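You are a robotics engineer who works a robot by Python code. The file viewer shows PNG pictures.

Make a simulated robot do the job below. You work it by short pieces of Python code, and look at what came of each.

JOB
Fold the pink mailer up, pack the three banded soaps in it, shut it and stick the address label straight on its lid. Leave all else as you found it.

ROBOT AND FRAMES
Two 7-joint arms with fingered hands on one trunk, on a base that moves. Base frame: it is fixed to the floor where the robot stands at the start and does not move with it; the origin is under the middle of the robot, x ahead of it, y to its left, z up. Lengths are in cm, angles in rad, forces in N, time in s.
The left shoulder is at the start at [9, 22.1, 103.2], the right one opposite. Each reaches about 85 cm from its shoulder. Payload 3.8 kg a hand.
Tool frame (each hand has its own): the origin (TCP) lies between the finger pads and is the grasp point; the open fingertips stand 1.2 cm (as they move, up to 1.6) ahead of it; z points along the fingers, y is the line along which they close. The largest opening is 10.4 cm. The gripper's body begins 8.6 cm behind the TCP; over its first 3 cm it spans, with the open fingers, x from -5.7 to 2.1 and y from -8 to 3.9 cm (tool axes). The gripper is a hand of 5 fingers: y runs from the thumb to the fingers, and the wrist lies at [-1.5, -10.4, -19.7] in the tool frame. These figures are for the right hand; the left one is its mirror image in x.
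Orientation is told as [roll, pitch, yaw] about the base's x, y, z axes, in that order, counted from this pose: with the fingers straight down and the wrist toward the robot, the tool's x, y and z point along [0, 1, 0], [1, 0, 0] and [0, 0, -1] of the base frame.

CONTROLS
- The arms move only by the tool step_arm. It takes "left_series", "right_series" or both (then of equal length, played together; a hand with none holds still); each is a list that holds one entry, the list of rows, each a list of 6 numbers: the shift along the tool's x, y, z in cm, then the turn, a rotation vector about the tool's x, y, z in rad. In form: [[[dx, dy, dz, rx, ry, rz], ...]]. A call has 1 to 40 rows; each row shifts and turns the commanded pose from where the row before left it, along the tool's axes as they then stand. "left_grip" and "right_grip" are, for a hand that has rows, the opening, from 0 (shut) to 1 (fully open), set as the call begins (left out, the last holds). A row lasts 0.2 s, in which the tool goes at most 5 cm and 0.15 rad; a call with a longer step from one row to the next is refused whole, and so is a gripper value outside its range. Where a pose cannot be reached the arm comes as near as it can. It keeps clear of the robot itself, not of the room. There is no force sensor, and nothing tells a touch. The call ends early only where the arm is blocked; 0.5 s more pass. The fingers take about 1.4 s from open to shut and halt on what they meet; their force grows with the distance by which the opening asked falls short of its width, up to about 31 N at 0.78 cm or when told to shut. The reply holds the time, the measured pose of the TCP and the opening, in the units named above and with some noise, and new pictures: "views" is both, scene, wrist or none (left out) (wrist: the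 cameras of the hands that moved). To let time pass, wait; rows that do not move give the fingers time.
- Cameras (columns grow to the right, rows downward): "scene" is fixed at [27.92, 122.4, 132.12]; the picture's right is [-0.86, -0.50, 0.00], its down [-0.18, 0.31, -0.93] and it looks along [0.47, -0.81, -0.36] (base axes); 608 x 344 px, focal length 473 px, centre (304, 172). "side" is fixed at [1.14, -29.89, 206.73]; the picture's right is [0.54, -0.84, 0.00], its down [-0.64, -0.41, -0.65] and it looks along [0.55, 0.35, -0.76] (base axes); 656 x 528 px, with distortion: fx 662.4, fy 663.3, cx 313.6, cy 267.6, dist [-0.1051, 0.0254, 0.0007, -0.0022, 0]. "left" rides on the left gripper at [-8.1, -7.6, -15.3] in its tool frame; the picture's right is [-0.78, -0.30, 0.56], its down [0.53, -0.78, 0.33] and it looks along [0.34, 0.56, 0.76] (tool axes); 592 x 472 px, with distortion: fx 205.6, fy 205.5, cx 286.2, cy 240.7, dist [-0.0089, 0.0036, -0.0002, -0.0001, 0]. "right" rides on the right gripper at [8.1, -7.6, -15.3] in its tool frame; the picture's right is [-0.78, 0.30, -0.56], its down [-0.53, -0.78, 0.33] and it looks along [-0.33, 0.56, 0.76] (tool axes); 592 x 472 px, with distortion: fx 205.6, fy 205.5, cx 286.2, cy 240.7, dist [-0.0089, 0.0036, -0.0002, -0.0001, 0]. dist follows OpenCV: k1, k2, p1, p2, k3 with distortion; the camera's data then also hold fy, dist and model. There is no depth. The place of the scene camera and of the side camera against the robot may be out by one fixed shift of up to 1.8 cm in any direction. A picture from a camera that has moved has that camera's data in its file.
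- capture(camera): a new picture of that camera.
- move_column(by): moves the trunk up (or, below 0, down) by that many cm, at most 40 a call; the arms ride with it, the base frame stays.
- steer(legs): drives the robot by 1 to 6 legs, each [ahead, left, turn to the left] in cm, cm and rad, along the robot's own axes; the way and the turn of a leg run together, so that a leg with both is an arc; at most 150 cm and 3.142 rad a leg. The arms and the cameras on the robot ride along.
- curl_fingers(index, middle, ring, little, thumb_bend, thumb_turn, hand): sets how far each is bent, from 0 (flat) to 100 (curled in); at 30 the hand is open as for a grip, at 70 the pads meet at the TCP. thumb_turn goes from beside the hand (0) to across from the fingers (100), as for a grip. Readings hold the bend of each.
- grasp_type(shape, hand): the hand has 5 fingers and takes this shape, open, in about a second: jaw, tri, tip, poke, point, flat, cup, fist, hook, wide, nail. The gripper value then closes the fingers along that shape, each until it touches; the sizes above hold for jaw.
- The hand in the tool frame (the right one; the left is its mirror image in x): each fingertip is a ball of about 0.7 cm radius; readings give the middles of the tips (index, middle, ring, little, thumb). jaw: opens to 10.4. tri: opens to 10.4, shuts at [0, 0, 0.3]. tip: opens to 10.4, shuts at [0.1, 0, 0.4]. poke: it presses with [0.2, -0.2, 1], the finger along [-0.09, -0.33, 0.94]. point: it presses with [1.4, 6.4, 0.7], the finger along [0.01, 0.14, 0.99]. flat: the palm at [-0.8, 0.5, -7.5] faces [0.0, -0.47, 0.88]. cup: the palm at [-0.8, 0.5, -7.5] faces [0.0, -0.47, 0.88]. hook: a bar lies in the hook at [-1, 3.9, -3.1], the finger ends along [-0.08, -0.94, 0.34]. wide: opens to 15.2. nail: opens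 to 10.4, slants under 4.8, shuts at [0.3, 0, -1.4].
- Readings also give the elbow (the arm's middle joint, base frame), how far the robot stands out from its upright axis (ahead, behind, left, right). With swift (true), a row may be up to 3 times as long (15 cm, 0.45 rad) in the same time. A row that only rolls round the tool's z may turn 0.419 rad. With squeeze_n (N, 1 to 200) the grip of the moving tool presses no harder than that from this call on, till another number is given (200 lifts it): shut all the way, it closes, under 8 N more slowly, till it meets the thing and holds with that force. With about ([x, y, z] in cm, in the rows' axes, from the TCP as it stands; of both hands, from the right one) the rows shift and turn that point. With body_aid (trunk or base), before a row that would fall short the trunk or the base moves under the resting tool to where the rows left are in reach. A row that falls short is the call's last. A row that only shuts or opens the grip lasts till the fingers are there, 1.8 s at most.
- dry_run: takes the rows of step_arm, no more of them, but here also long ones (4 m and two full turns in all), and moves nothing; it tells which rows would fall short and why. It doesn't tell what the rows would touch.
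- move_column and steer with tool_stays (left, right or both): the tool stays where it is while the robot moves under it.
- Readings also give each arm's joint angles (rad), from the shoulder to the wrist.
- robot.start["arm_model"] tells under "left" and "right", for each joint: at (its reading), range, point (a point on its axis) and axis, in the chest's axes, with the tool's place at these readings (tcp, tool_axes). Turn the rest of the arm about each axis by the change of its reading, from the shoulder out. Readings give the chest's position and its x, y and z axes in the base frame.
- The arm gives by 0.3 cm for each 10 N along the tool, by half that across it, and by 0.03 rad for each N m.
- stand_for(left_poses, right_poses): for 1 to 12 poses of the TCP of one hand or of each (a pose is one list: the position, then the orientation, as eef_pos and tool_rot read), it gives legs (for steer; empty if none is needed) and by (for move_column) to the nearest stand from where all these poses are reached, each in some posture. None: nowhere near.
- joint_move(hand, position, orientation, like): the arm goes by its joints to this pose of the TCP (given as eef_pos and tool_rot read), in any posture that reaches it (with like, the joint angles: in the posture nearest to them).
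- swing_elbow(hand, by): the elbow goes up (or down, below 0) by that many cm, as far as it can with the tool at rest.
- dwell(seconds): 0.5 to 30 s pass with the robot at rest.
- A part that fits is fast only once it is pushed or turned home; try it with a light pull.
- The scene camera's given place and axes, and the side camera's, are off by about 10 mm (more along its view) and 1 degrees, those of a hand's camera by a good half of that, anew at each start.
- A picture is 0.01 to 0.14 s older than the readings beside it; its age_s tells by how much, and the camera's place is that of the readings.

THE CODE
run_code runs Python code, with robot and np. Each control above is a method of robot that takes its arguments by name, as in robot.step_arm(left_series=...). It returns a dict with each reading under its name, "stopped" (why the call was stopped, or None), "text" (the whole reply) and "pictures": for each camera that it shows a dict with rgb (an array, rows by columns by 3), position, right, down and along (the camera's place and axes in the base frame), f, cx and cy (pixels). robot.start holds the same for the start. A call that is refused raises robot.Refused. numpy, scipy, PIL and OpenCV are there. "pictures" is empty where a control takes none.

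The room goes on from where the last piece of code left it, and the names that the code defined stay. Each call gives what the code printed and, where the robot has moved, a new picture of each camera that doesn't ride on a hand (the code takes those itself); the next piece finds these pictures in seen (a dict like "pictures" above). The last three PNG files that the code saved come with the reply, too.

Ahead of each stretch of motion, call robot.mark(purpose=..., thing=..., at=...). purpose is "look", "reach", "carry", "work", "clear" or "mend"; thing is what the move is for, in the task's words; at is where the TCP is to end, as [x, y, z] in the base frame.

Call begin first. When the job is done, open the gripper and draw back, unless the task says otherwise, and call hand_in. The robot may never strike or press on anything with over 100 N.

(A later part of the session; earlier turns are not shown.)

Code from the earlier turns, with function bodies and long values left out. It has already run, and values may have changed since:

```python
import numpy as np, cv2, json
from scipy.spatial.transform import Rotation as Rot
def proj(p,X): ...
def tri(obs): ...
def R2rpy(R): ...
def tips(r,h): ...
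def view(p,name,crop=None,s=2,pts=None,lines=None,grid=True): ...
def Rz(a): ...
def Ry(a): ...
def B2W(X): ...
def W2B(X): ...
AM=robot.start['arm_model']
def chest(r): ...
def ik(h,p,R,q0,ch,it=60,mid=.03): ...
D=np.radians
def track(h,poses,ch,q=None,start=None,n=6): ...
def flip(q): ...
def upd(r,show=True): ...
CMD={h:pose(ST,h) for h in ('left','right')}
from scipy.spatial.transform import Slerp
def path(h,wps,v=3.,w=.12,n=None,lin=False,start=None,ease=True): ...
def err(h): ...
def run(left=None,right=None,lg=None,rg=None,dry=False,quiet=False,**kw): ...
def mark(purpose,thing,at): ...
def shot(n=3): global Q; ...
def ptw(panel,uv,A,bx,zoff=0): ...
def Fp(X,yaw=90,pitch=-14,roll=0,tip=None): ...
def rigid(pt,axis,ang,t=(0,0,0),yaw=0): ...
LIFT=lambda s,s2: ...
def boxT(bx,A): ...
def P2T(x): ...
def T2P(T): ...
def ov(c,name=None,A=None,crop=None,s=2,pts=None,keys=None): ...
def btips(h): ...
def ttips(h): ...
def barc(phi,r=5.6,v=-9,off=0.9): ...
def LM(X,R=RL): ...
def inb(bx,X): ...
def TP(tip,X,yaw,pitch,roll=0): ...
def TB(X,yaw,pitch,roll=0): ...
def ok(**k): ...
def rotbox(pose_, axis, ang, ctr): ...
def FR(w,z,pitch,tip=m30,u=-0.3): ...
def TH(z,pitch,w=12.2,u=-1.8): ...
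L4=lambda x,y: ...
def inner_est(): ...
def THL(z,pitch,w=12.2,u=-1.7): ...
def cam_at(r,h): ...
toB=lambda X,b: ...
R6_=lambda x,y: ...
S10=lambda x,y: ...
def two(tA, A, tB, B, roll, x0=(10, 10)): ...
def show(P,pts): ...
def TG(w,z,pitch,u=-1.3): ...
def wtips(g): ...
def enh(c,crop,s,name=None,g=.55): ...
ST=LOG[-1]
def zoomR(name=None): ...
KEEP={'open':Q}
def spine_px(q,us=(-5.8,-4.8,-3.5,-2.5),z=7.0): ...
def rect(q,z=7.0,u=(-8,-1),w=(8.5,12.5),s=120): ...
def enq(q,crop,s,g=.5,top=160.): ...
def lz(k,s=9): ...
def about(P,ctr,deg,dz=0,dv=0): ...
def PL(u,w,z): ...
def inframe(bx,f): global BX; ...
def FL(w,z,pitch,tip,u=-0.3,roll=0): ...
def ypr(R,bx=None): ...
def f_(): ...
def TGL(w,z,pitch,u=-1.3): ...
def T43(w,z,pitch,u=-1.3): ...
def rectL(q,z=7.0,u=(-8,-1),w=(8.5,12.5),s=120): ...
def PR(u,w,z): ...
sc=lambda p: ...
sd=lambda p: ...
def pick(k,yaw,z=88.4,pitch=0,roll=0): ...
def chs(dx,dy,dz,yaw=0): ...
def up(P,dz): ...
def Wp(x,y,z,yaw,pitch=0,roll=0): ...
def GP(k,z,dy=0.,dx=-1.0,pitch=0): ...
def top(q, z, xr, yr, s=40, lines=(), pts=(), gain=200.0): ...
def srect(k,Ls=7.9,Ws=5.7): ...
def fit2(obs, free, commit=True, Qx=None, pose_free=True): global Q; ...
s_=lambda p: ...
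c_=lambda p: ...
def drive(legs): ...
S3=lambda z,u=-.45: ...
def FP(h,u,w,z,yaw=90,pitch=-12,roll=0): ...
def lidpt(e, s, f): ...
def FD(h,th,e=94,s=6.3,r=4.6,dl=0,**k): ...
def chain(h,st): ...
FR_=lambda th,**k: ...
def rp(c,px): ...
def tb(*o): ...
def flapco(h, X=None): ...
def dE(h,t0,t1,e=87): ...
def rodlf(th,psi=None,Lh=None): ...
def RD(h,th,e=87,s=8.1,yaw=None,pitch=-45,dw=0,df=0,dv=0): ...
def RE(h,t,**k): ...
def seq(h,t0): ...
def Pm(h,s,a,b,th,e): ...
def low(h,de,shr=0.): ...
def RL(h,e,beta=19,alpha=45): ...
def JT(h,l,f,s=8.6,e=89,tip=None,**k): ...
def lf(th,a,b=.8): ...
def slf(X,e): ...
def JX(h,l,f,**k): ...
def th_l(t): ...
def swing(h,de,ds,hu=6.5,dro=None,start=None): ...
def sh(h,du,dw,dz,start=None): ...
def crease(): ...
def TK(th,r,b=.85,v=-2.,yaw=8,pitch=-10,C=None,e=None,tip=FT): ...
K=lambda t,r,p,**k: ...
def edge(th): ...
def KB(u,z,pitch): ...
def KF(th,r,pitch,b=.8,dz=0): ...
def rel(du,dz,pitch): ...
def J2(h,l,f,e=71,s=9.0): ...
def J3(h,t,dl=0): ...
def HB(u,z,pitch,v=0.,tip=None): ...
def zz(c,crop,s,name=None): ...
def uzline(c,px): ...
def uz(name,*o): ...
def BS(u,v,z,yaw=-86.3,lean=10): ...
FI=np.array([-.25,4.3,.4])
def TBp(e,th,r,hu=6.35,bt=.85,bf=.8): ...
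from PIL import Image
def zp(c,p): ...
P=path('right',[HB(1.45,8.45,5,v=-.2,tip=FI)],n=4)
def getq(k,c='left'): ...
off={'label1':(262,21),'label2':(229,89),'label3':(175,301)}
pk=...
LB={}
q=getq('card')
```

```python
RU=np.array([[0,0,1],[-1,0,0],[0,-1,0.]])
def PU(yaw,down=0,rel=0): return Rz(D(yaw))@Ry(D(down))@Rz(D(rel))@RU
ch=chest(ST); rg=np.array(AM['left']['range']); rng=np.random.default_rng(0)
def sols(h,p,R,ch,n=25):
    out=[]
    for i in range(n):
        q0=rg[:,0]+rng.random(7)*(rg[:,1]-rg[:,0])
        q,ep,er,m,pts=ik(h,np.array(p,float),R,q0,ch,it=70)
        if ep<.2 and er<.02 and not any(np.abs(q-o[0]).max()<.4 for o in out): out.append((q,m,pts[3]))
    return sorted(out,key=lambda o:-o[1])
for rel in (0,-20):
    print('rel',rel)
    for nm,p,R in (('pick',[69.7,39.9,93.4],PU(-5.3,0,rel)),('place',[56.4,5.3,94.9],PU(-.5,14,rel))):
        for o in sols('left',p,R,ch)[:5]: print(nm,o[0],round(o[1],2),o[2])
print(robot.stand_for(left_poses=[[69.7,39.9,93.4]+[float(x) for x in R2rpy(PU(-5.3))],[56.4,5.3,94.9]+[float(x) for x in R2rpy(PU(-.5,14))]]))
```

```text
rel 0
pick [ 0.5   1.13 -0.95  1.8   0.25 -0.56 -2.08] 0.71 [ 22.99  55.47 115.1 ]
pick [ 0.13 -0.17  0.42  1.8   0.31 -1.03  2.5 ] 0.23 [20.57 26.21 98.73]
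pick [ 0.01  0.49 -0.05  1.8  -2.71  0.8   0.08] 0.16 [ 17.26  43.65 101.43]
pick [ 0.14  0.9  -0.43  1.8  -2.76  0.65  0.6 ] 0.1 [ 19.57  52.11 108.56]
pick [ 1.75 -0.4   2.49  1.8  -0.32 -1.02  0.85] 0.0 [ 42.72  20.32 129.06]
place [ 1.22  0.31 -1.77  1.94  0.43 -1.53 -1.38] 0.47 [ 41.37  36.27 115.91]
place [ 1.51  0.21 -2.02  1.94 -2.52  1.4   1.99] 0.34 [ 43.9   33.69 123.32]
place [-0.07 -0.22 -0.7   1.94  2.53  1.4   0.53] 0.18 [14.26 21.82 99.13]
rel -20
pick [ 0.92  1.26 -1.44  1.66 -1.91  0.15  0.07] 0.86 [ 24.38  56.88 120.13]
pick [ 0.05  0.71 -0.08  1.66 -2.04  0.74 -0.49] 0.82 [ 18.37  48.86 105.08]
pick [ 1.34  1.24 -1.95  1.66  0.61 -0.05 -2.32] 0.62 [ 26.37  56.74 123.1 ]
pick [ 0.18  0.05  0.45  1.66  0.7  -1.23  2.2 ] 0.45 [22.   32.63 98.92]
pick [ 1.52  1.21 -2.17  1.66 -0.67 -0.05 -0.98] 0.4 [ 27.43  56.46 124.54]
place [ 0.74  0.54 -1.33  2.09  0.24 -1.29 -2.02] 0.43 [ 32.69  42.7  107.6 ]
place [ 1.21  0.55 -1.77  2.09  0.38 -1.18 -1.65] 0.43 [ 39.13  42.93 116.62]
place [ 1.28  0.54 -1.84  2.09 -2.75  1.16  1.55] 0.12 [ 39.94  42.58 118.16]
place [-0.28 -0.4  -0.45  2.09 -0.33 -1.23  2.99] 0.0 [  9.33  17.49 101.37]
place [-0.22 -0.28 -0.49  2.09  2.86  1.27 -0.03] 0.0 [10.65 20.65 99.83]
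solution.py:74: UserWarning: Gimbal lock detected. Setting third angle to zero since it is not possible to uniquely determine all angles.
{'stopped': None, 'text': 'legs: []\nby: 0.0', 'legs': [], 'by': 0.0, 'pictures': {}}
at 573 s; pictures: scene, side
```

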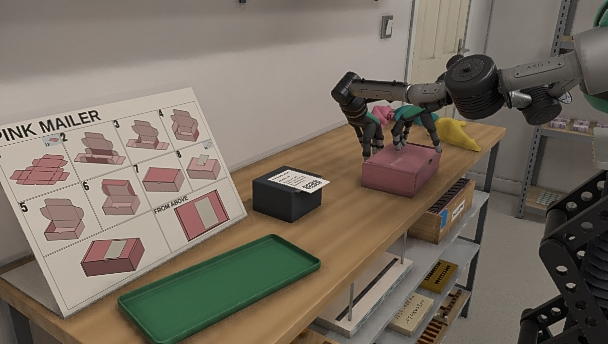

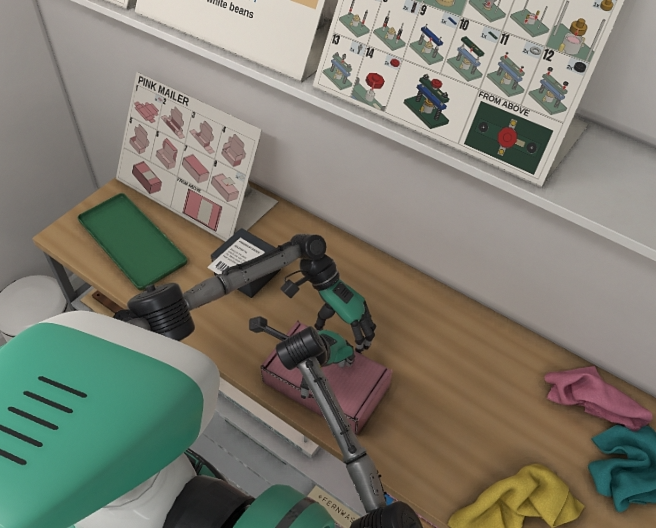

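```python
LY=-5.15; ax=Rz(D(LY))@np.array([1,0,0.]); NM=(LB['NL']+LB['NR'])/2
def LP(s,dz=0,dv=0,down=0): return (NM+ax*(s-.35)+Rz(D(LY))@np.array([0,dv,dz]),PU(LY,down))   # s: depth of the tips' middles past the near edge
pl,Rl=CMD['left']; Re=LP(-4)[1]
SL=Slerp([0,1],Rot.from_matrix([Rl,Re])); print(np.degrees(np.linalg.norm(Rot.from_matrix(Rl.T@Re).as_rotvec())))
WL=[(pl+[.6,.6,5],SL(.02).as_matrix()),(np.array([68.3,16,101.5]),SL(.2).as_matrix()),(np.array([63.5,29,100.5]),SL(.62).as_matrix()),(np.array([61.8,38.5,95.5]),SL(.93).as_matrix()),LP(-3.5)]
PLh=path('left',WL,v=2.6,w=.115)
RW=TB([2,-15,14],50,12)
WR=[sh('right',-.5,1.5,3),RW]
PRh=path('right',WR,n=12)
print(len(PLh)); print(ok(left=PLh,right=PRh))
for o in track('left',PLh[::3]+[PLh[-1],LP(1.25),LP(-4,6),(np.array([56.4,5.3,99]),PU(-.5,10)),(np.array([56.4,5.3,94.9]),PU(-.5,14))],ch,n=3): print(o[0],round(o[1],2),round(o[3],2),o[4][3],o[4][5])
```

```text
130.79121725615724
23
every row is in reach
left fingertips at the last pose, as now bent (base frame): [[65.1, 40.8, 88.7], [65.0, 39.1, 88.7], [64.4, 37.4, 88.6], [62.8, 36.1, 88.6], [65.0, 40.2, 98.2]]
right fingertips at the last pose, as now bent (base frame): [[65.1, -4.5, 98.6], [66.5, -5.6, 98.6], [67.5, -6.9, 99.1], [68.8, -7.5, 100.2], [59.4, -12.8, 101.0]]
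True
[ 1.19  0.08 -1.    0.57  1.55 -1.37 -1.17] 0.0 0.48 [ 42.5   29.85 116.89] [ 73.41  19.52 112.22]
[ 1.27  0.24 -1.11  0.89  1.57 -1.43 -1.09] 0.0 0.57 [ 42.84  34.53 119.02] [ 72.17  19.59 120.01]
[ 1.34  0.48 -1.26  1.27  1.54 -1.42 -1.16] 0.0 0.59 [ 41.48  41.09 121.  ] [ 67.76  21.4  123.5 ]
[ 1.37  0.69 -1.38  1.6   1.4  -1.36 -1.25] 0.0 0.65 [ 38.9   46.35 122.27] [ 61.95  22.85 123.24]
[ 1.35  0.89 -1.45  1.89  1.18 -1.29 -1.37] 0.0 0.63 [ 35.1   50.89 122.55] [ 55.65  25.19 121.43]
[ 1.24  1.1  -1.45  2.1   0.88 -1.18 -1.54] 0.0 0.42 [ 29.94  54.71 121.95] [ 50.03  28.91 118.04]
[ 1.02  1.3  -1.44  2.18  0.51 -0.93 -1.68] 0.0 0.33 [ 24.01  57.38 121.73] [ 45.26  34.12 112.16]
[ 0.79  1.35 -1.4   2.03  0.06 -0.61 -1.67] 0.0 0.48 [ 21.69  57.87 120.96] [ 44.12  39.73 105.08]
[ 0.73  1.32 -1.34  1.96  0.01 -0.56 -1.69] 0.0 0.55 [ 21.95  57.57 120.02] [ 45.05  40.62 103.78]
[ 0.83  1.2  -1.36  1.8   0.15 -0.54 -1.83] 0.0 0.71 [ 24.95  56.14 118.39] [ 49.78  40.19 103.78]
[ 0.81  1.43 -1.3   2.11  0.22 -0.61 -1.84] 0.0 0.41 [ 20.29  58.55 123.04] [ 44.55  40.66 109.78]
[ 0.93  0.33 -1.47  2.02  0.18 -1.7  -1.65] 0.0 0.31 [ 37.49  36.71 109.62] [ 38.77   3.95 112.7 ]
[ 0.96  0.33 -1.55  1.94  0.25 -1.61 -1.59] 0.0 0.4 [ 37.93  36.82 110.23] [ 39.77   3.95 109.8 ]
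at 573 s; pictures: scene, side
```

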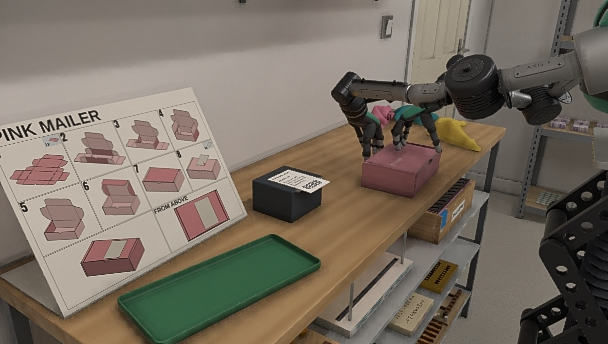

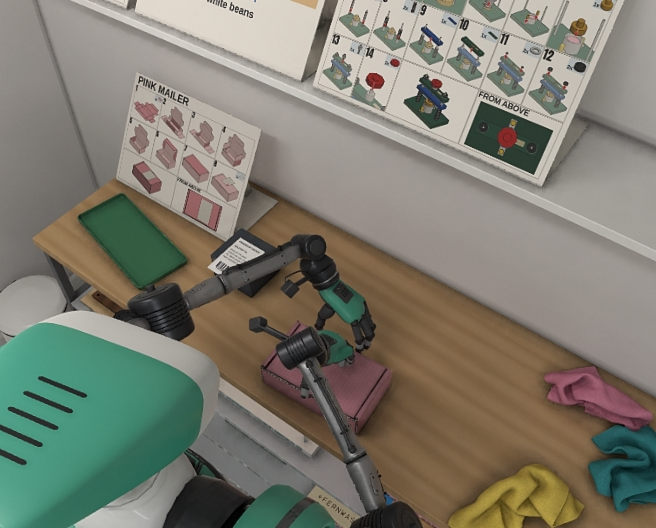

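```python
HP=np.array([[x,y,z] for x in (-2.4,1.5,5.8) for y,z in ((3.4,1.1),(5.3,-3),(5,-7),(3,-10),(-3,-13))]+[[0,-3.2,1.1],[0,-6,-5],[0,-8,-10]])
def dbox(X,lo,hi): return np.linalg.norm(np.maximum(0,np.maximum(np.array(lo)-X,X-np.array(hi))),axis=1).min()
for i,(p,R) in enumerate(PLh):
    X=p+HP@R.T; Xb=np.array([W2B(x) for x in X])
    print(i,round(dbox(Xb,[-7.2,-11.4,0],[6.8,11.4,7]),1),round(dbox(X,[68.3,33,86],[83,45,93.5]),1),round(X[:,2].min()-86,1),end=' | ')
```

```text
0 0.0 18.4 4.7 | 1 1.6 19.0 7.3 | 2 3.4 19.5 9.5 | 3 4.9 18.7 11.5 | 4 6.1 17.3 13.1 | 5 6.5 15.9 13.4 | 6 6.1 14.7 13.1 | 7 5.8 13.6 12.8 | 8 5.5 12.6 12.4 | 9 5.6 11.7 12.0 | 10 6.1 11.0 11.7 | 11 6.5 10.4 11.4 | 12 6.8 9.5 11.0 | 13 7.0 8.4 10.7 | 14 6.9 7.5 10.4 | 15 6.9 6.9 9.9 | 16 7.5 6.3 9.1 | 17 8.6 5.8 7.9 | 18 9.9 5.7 6.6 | 19 11.7 5.7 5.4 | 20 13.7 5.6 4.2 | 21 15.2 3.6 2.8 | 22 15.8 2.2 2.0 |
at 573 s; pictures: none, as the robot has not moved
```

```python
mark('reach','address label',PLh[-1][0])
run(left=PLh,right=PRh,lg=.3,rg=.75)
shot(3); KEEP['label4']=Q
print(ST['left_joint angles'],ST['left_fingertips'])
Image.fromarray(view(Q['left'],None,(0,0,592,472),2)).save('a.png')
Image.fromarray(view(Q['right'],None,(0,0,592,472),2)).save('b.png')
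Image.fromarray(zz('scene',(240,110,480,235),5)).save('c.png')
```

```text
left t 577.8 box [ 3.33 33.04  7.52] err [-0.09 -0.04  0.13] [ 0.21 -0.06  0.02] gap 3.09 bend [58.0, 58.0, 58.0, 58.0, 58.0, 100.0]
right t 577.8 box [  1.85 -15.27  13.85] err [-0.16 -0.27 -0.15] [ 0.44 -0.23  0.05] gap 7.65 bend [40.0, 40.0, 40.0, 41.0, 41.0, 99.0]
["left joints allow a turn about the tool's z of: [2.793, -5.585]", "right joints allow a turn about the tool's z of: [1.396, -1.745]"]
[0.824, 1.326, -1.436, 1.967, -0.003, -0.565, -1.66] [[-0.55, 2.17, 0.4], [1.13, 2.32, 0.39], [2.76, 2.26, -0.04], [4.25, 2.63, -1.19], [0.01, -2.43, 0.3]]
at 578 s; pictures: scene, side, a.png, b.png, c.png
```

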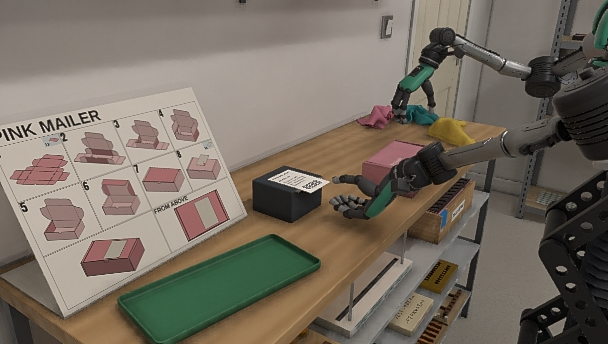

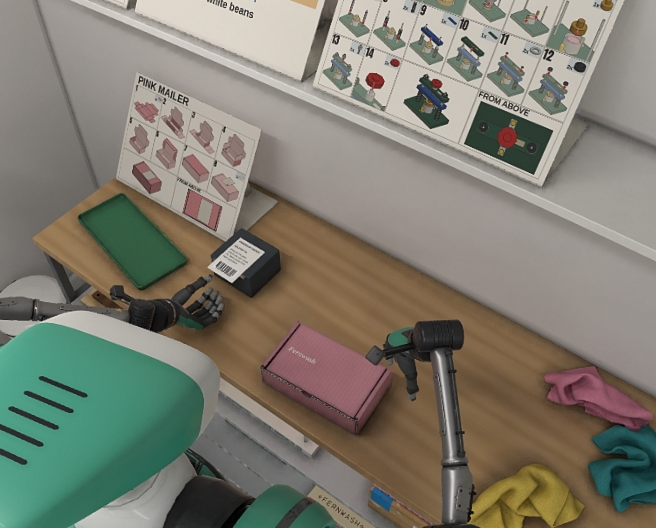

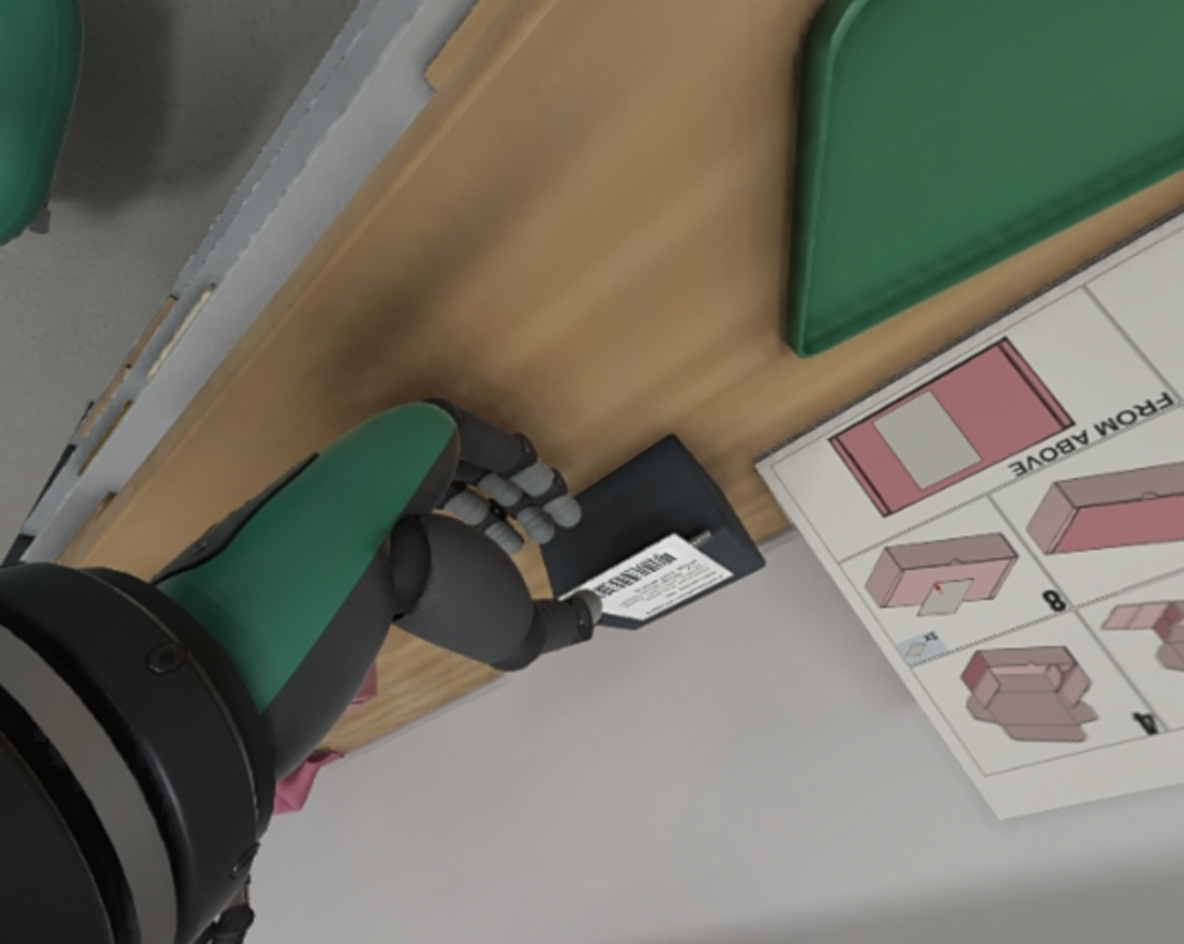

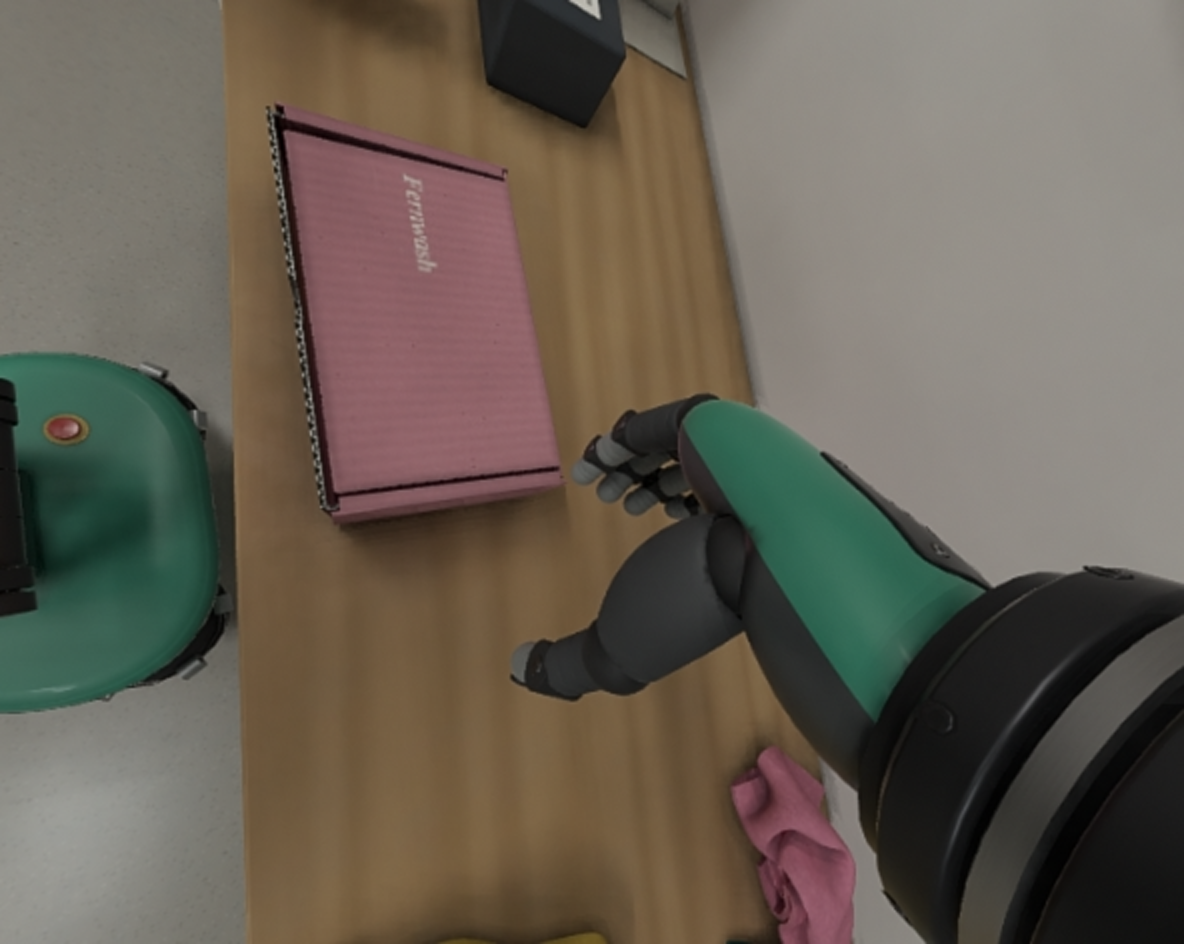

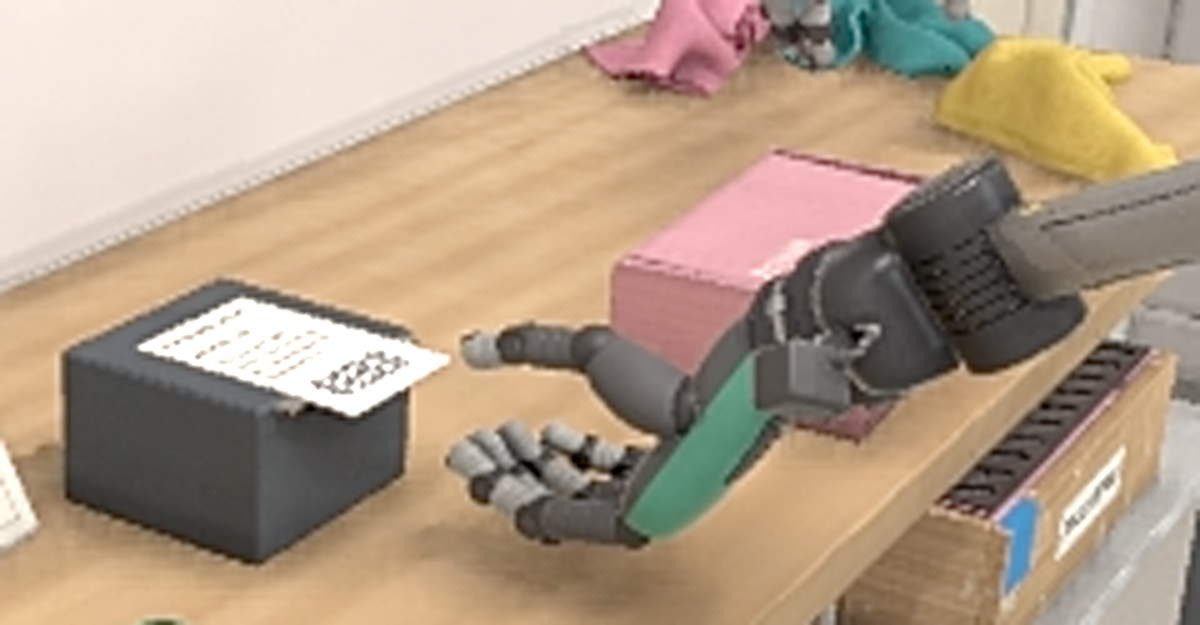

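```python
def ovl(c,crop,s,pts,gain=220.,q=None):
    q=q or Q[c]; a=view(q,None,crop,s); a=(np.clip(a/gain,0,1)**.75*255).astype(np.uint8).copy()
    for p in (proj(q,np.array(pts))-crop[:2])*s: cv2.circle(a,tuple(np.round(p*16).astype(int)),4*16,(255,0,0),1,cv2.LINE_AA,4)
    return a
pts=[LB[k] for k in LB]+list(tips(ST,'left'))
Image.fromarray(ovl('left',(250,210,400,330),7,pts)).save('a.png')
Image.fromarray(ovl('scene',(245,155,385,230),8,pts)).save('b.png')
ln=[[B2W([u,v,6.65]) for u,v in ((-6.5,-10),(-6.5,10),(6.3,10),(6.3,-10))]]
Image.fromarray(np.vstack([top(Q['right'],85.96+6.65,(52,70),(-6,21),36,ln,gain=190),top(Q['side'],85.96+6.65,(52,70),(-6,21),36,ln,gain=190)])).save('c.png')
```

```text
at 578 s; pictures: a.png, b.png, c.png
```

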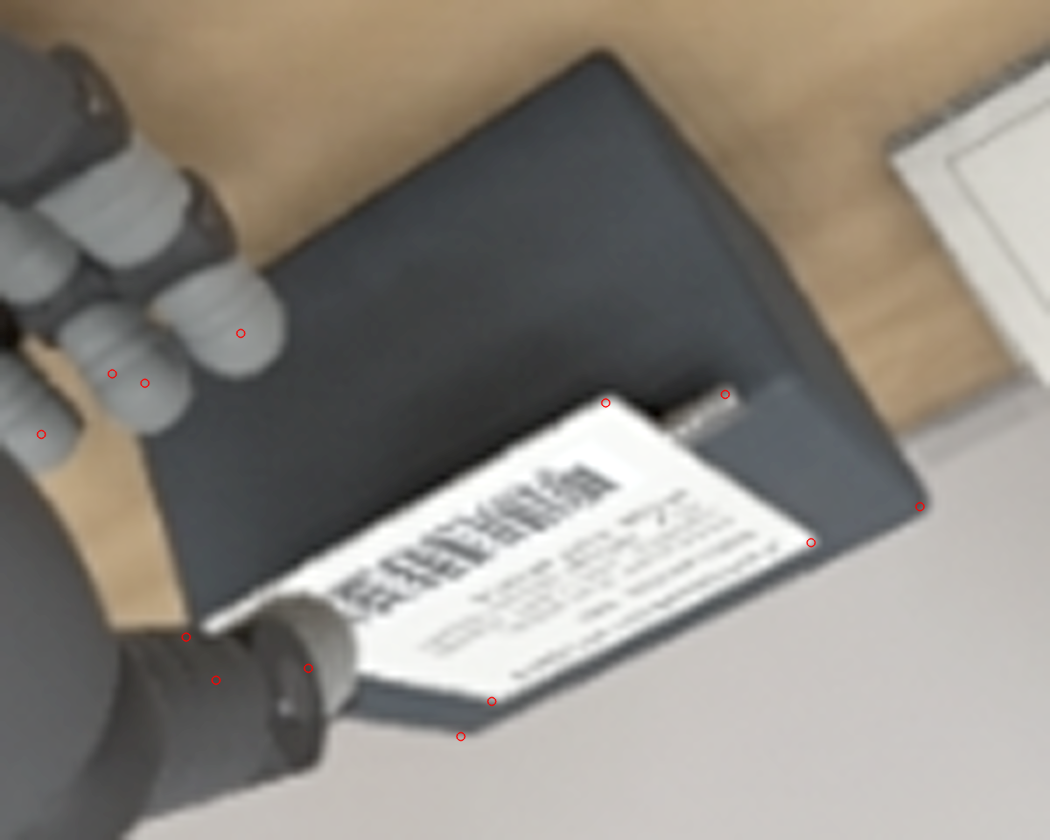

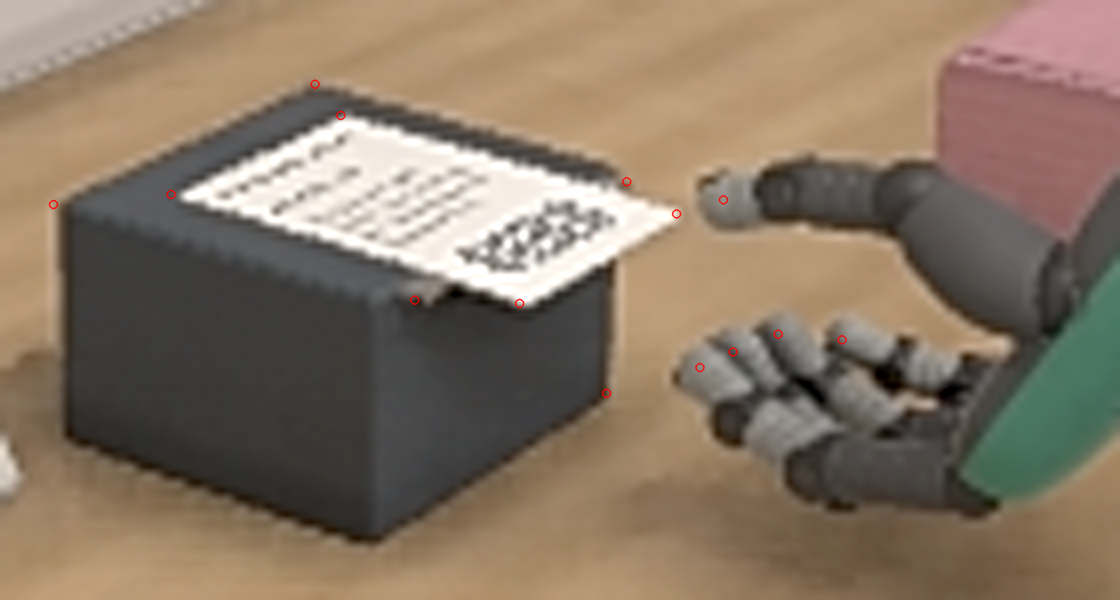

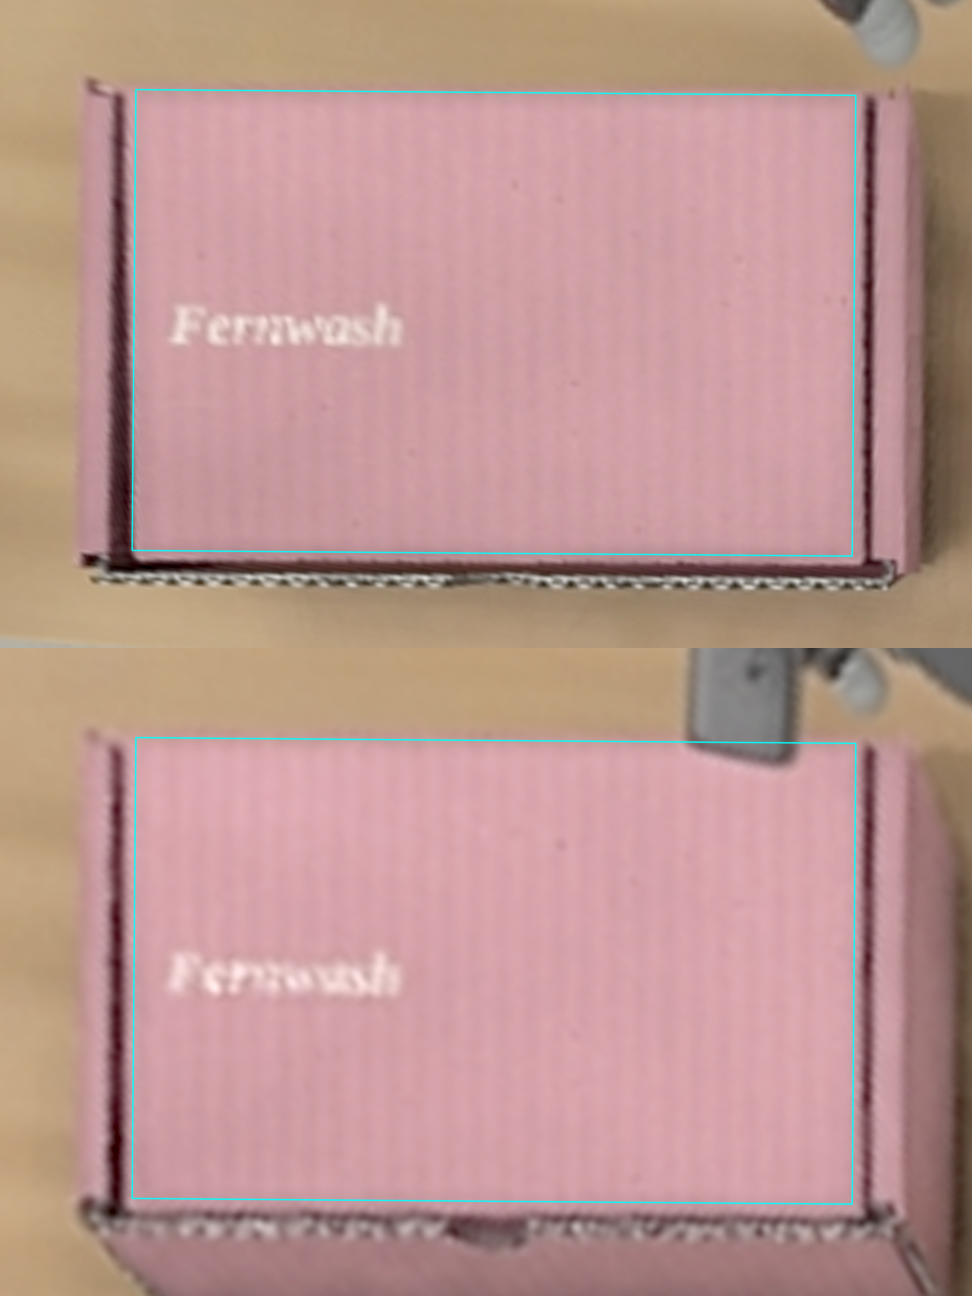

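```python
P=path('left',[LP(1.1,-.15)],n=5)
if ok(left=P):
    mark('reach','address label',P[-1][0])
    run(left=P,lg=.2)
    print(tips(ST,'left'), [(t-NM)@ax for t in tips(ST,'left')])
    shot(2)
    pts=[LB[k] for k in LB]+list(tips(ST,'left'))
    Image.fromarray(ovl('left',(230,200,380,320),7,pts)).save('a.png')
    Image.fromarray(ovl('scene',(245,155,385,230),8,pts)).save('b.png')
```

```text
every row is in reach
left fingertips at the last pose, as now bent (base frame): [[69.7, 40.4, 91.1], [69.6, 38.7, 91.0], [69.0, 37.0, 91.0], [67.7, 35.6, 90.7], [69.6, 39.8, 95.7]]
left t 579.1 box [ 7.89 32.58  7.36] err [-0.12 -0.12  0.12] [ 0.22  0.03 -0.04] gap 1.87 bend [62.0, 62.0, 62.0, 62.0, 64.0, 100.0]
["left joints allow a turn about the tool's z of: [2.793, -5.585]"]
[[69.75 40.33 91.51]
 [69.56 38.68 91.53]
 [69.04 37.11 91.5 ]
 [67.68 35.67 91.27]
 [69.62 39.74 95.05]] [np.float64(1.047862833420881), np.float64(1.0067014681089124), np.float64(0.6355421936535336), np.float64(-0.5957574535234179), np.float64(0.9704244929786159)]
at 579 s; pictures: scene, side, a.png, b.png
```

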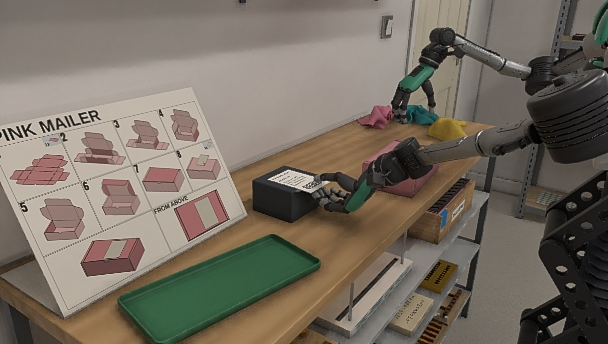

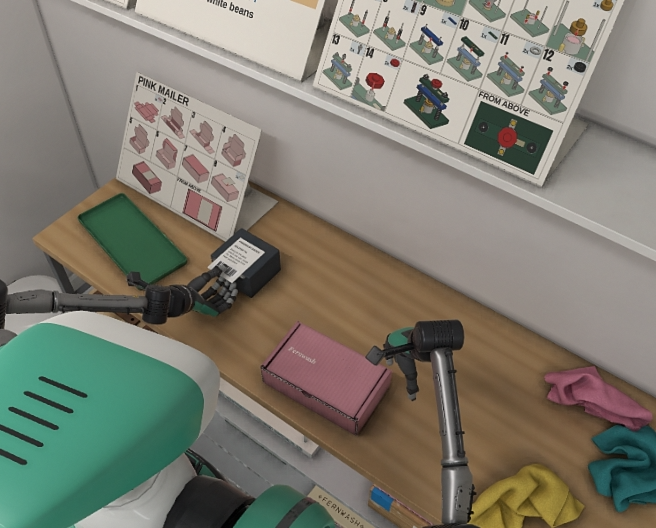

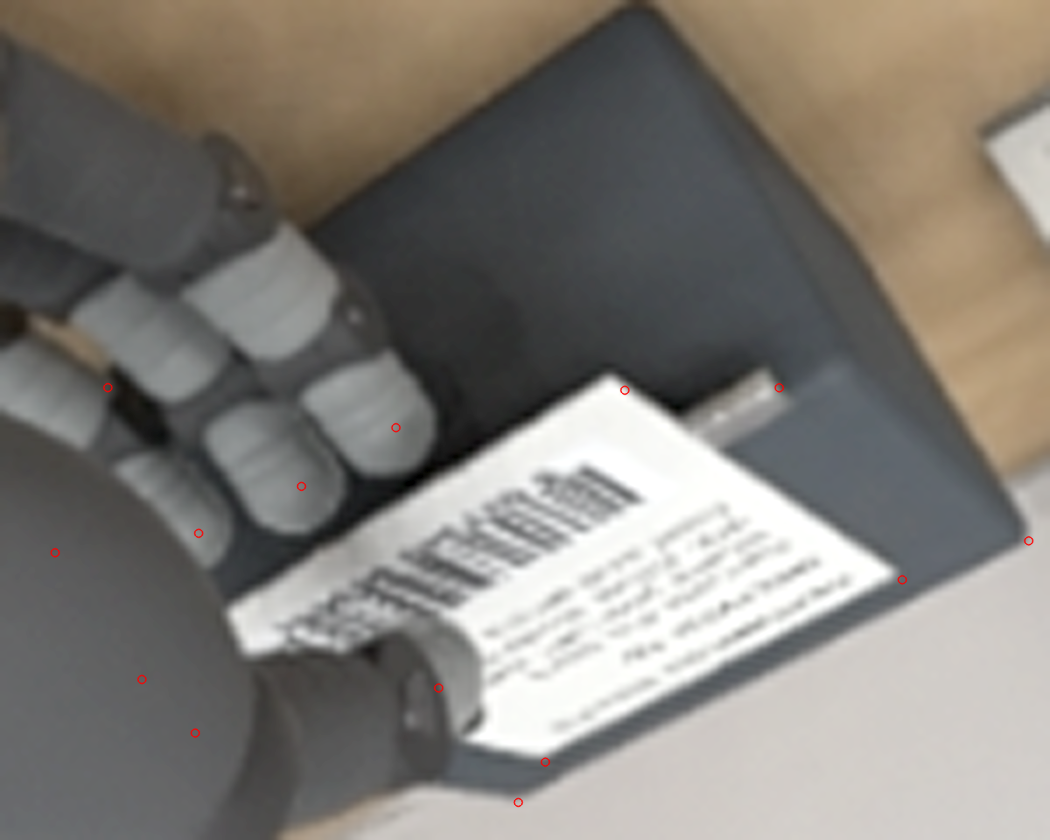

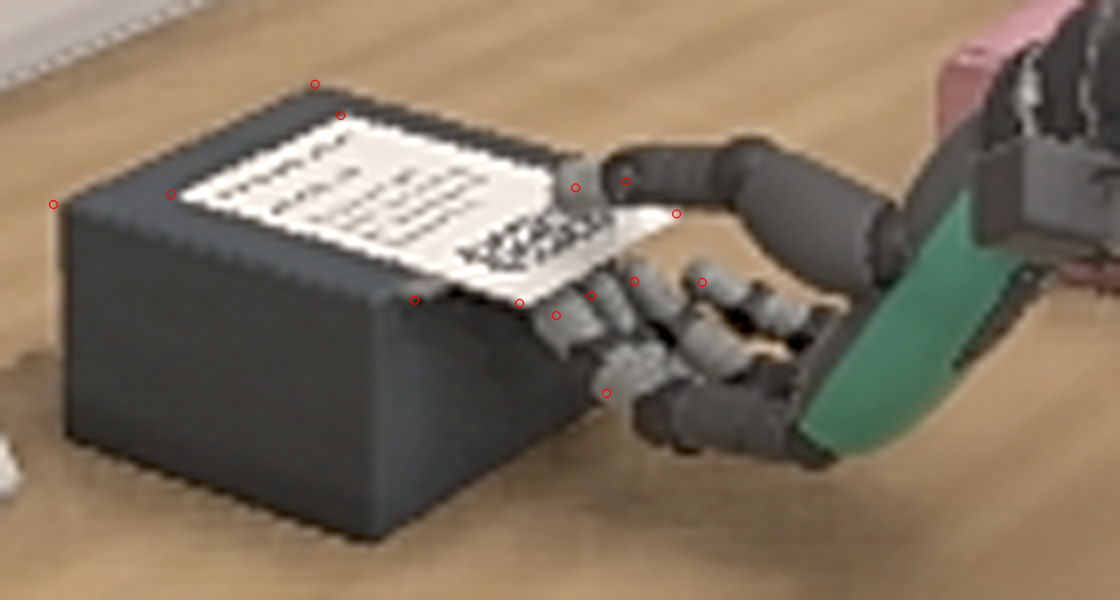

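```python
mark('work','address label: pinch',CMD['left'][0])
run(left=[CMD['left']],lg=0,squeeze_n=10)
print(ST['left_fingertips'])
shot(2)
pts=[LB[k] for k in ('NL','NR','FL','FR','dFL','dFR')]+list(tips(ST,'left'))
Image.fromarray(ovl('left',(230,200,380,320),7,pts)).save('a.png')
Image.fromarray(ovl('scene',(245,155,385,230),8,pts)).save('b.png')
```

```text
left t 580.4 box [ 7.98 32.68  7.42] err [-0.03 -0.02  0.18] [ 0.18 -0.11  0.02] gap 0.0 bend [70.0, 71.0, 71.0, 71.0, 70.0, 100.0]
["left joints allow a turn about the tool's z of: [2.793, -5.585]"]
[[-0.55, 0.65, 0.38], [1.12, 0.61, 0.29], [2.78, 0.26, -0.02], [4.28, 0.33, -1.18], [0.0, -0.58, 0.28]]
at 580 s; pictures: scene, side, a.png, b.png
```

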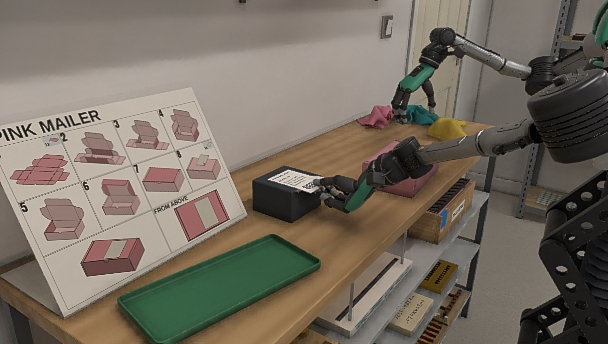

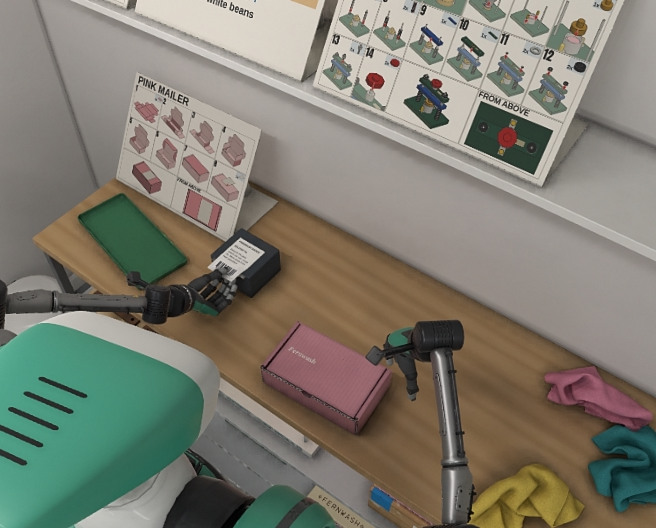

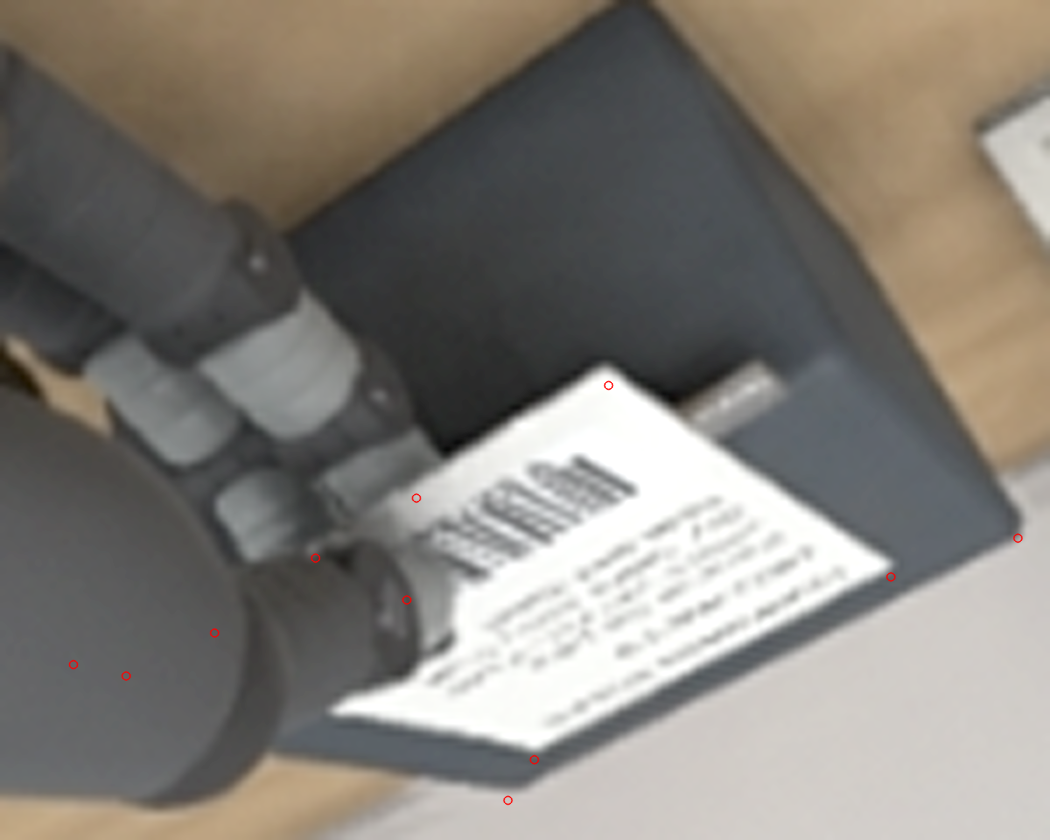

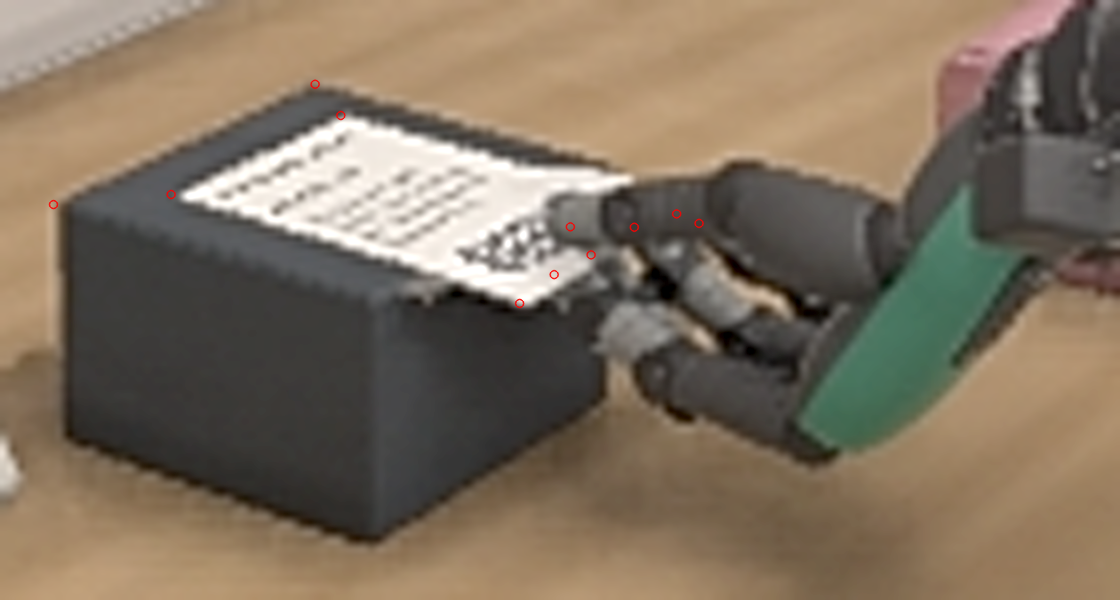

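```python
shot(4); KEEP['pinchL']=Q
pts=[LB[k] for k in ('NL','NR','FL','FR')]
Image.fromarray(ovl('side',(180,225,290,315),9,pts)).save('a.png')
Image.fromarray(ovl('scene',(280,160,370,220),12,pts,gain=255)).save('b.png')
Image.fromarray(ovl('left',(255,240,365,320),10,pts,gain=255)).save('c.png')
```

```text
at 580 s; pictures: a.png, b.png, c.png
```

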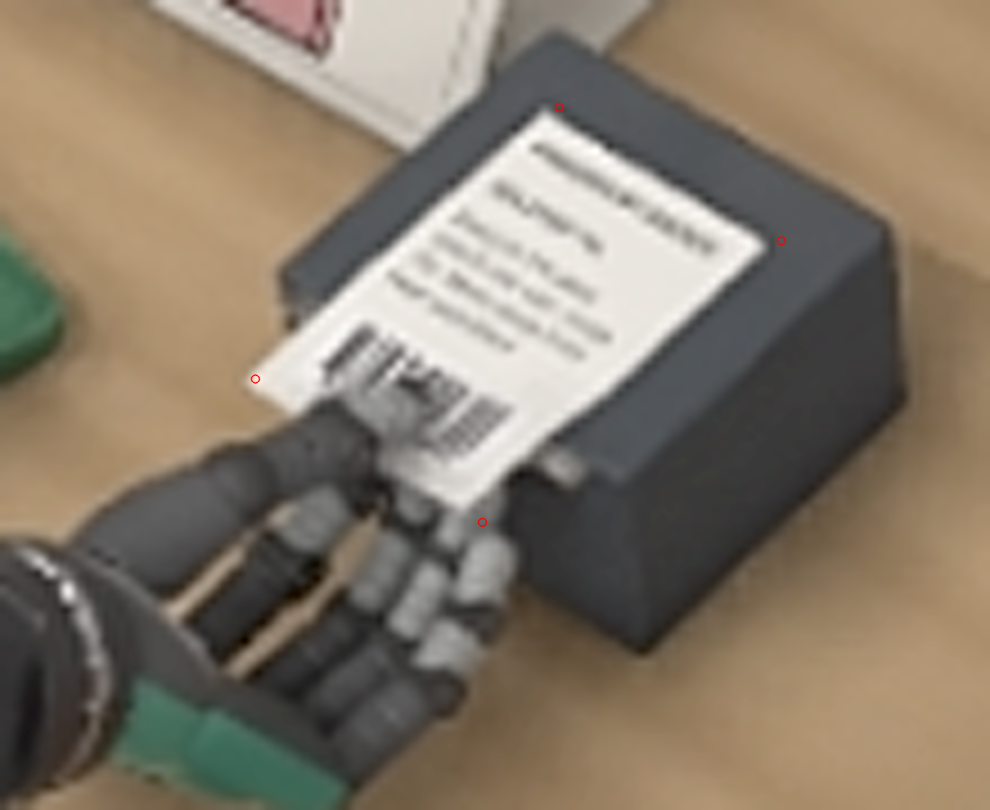

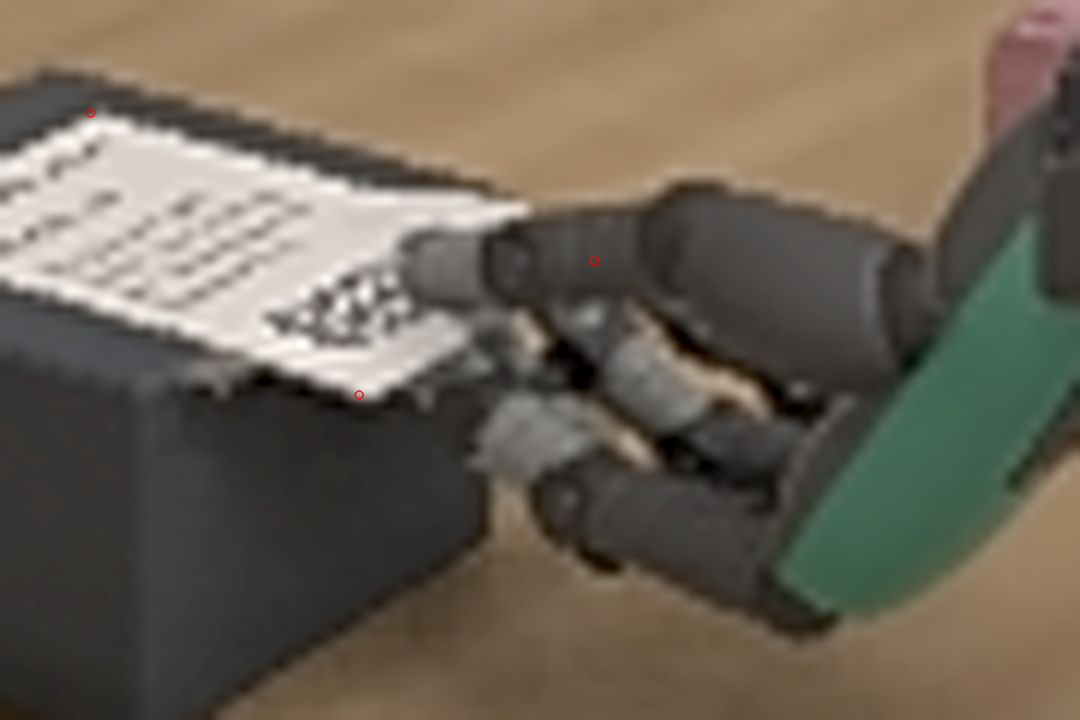

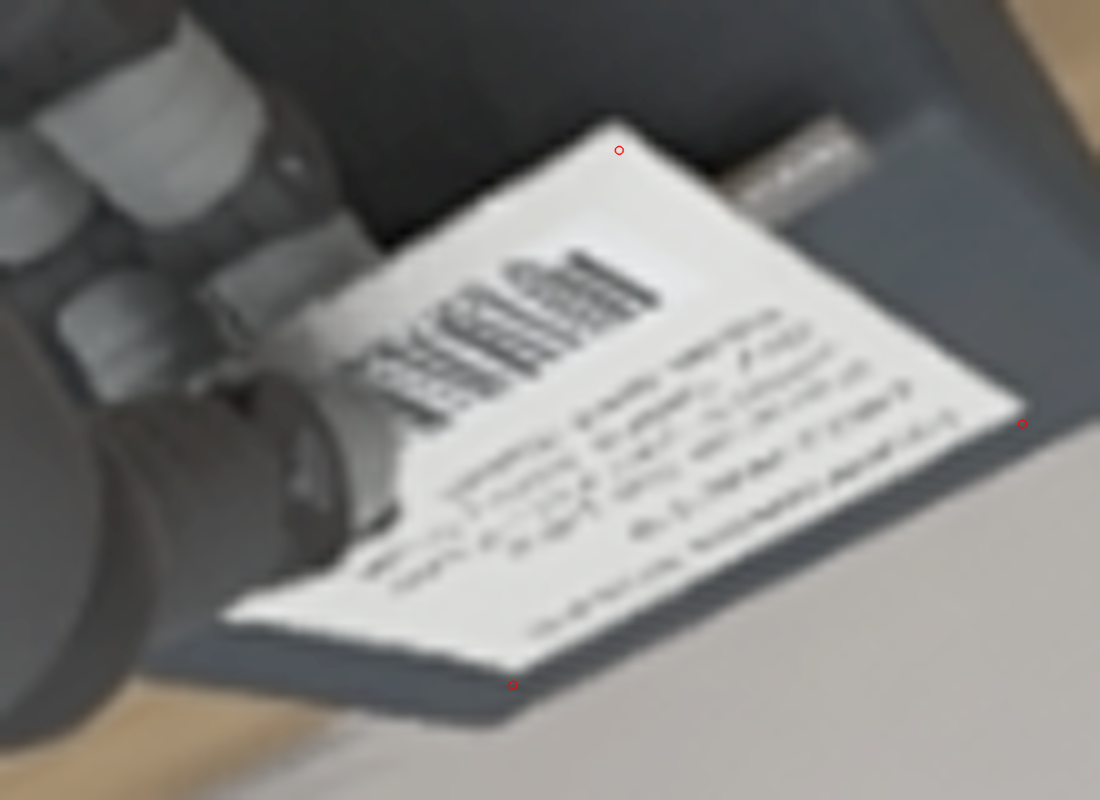

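```python
mark('work','address label: ease ring and little finger off its corner',CMD['left'][0])
r=upd(robot.curl_fingers(ring=66,little=66,hand='left'))
print(ST['left_fingertips'],ST['left_bend'],ST['left_finger_gap'],err('left'))
shot(3)
Image.fromarray(ovl('side',(180,225,290,315),9,pts)).save('a.png')
Image.fromarray(ovl('scene',(280,160,370,220),12,pts,gain=255)).save('b.png')
Image.fromarray(ovl('left',(255,240,365,320),10,pts,gain=255)).save('c.png')
```

```text
[[-0.56, 0.54, 0.31], [1.12, 0.61, 0.29], [2.69, 0.73, 0.02], [4.28, 1.01, -1.19], [0.0, -0.58, 0.28]] [71.0, 71.0, 70.0, 69.0, 70.0, 100.0] 0.0 (array([ 0.01, -0.07,  0.23]), array([ 0., -0.,  0.]))
at 581 s; pictures: scene, side, a.png, b.png, c.png
```

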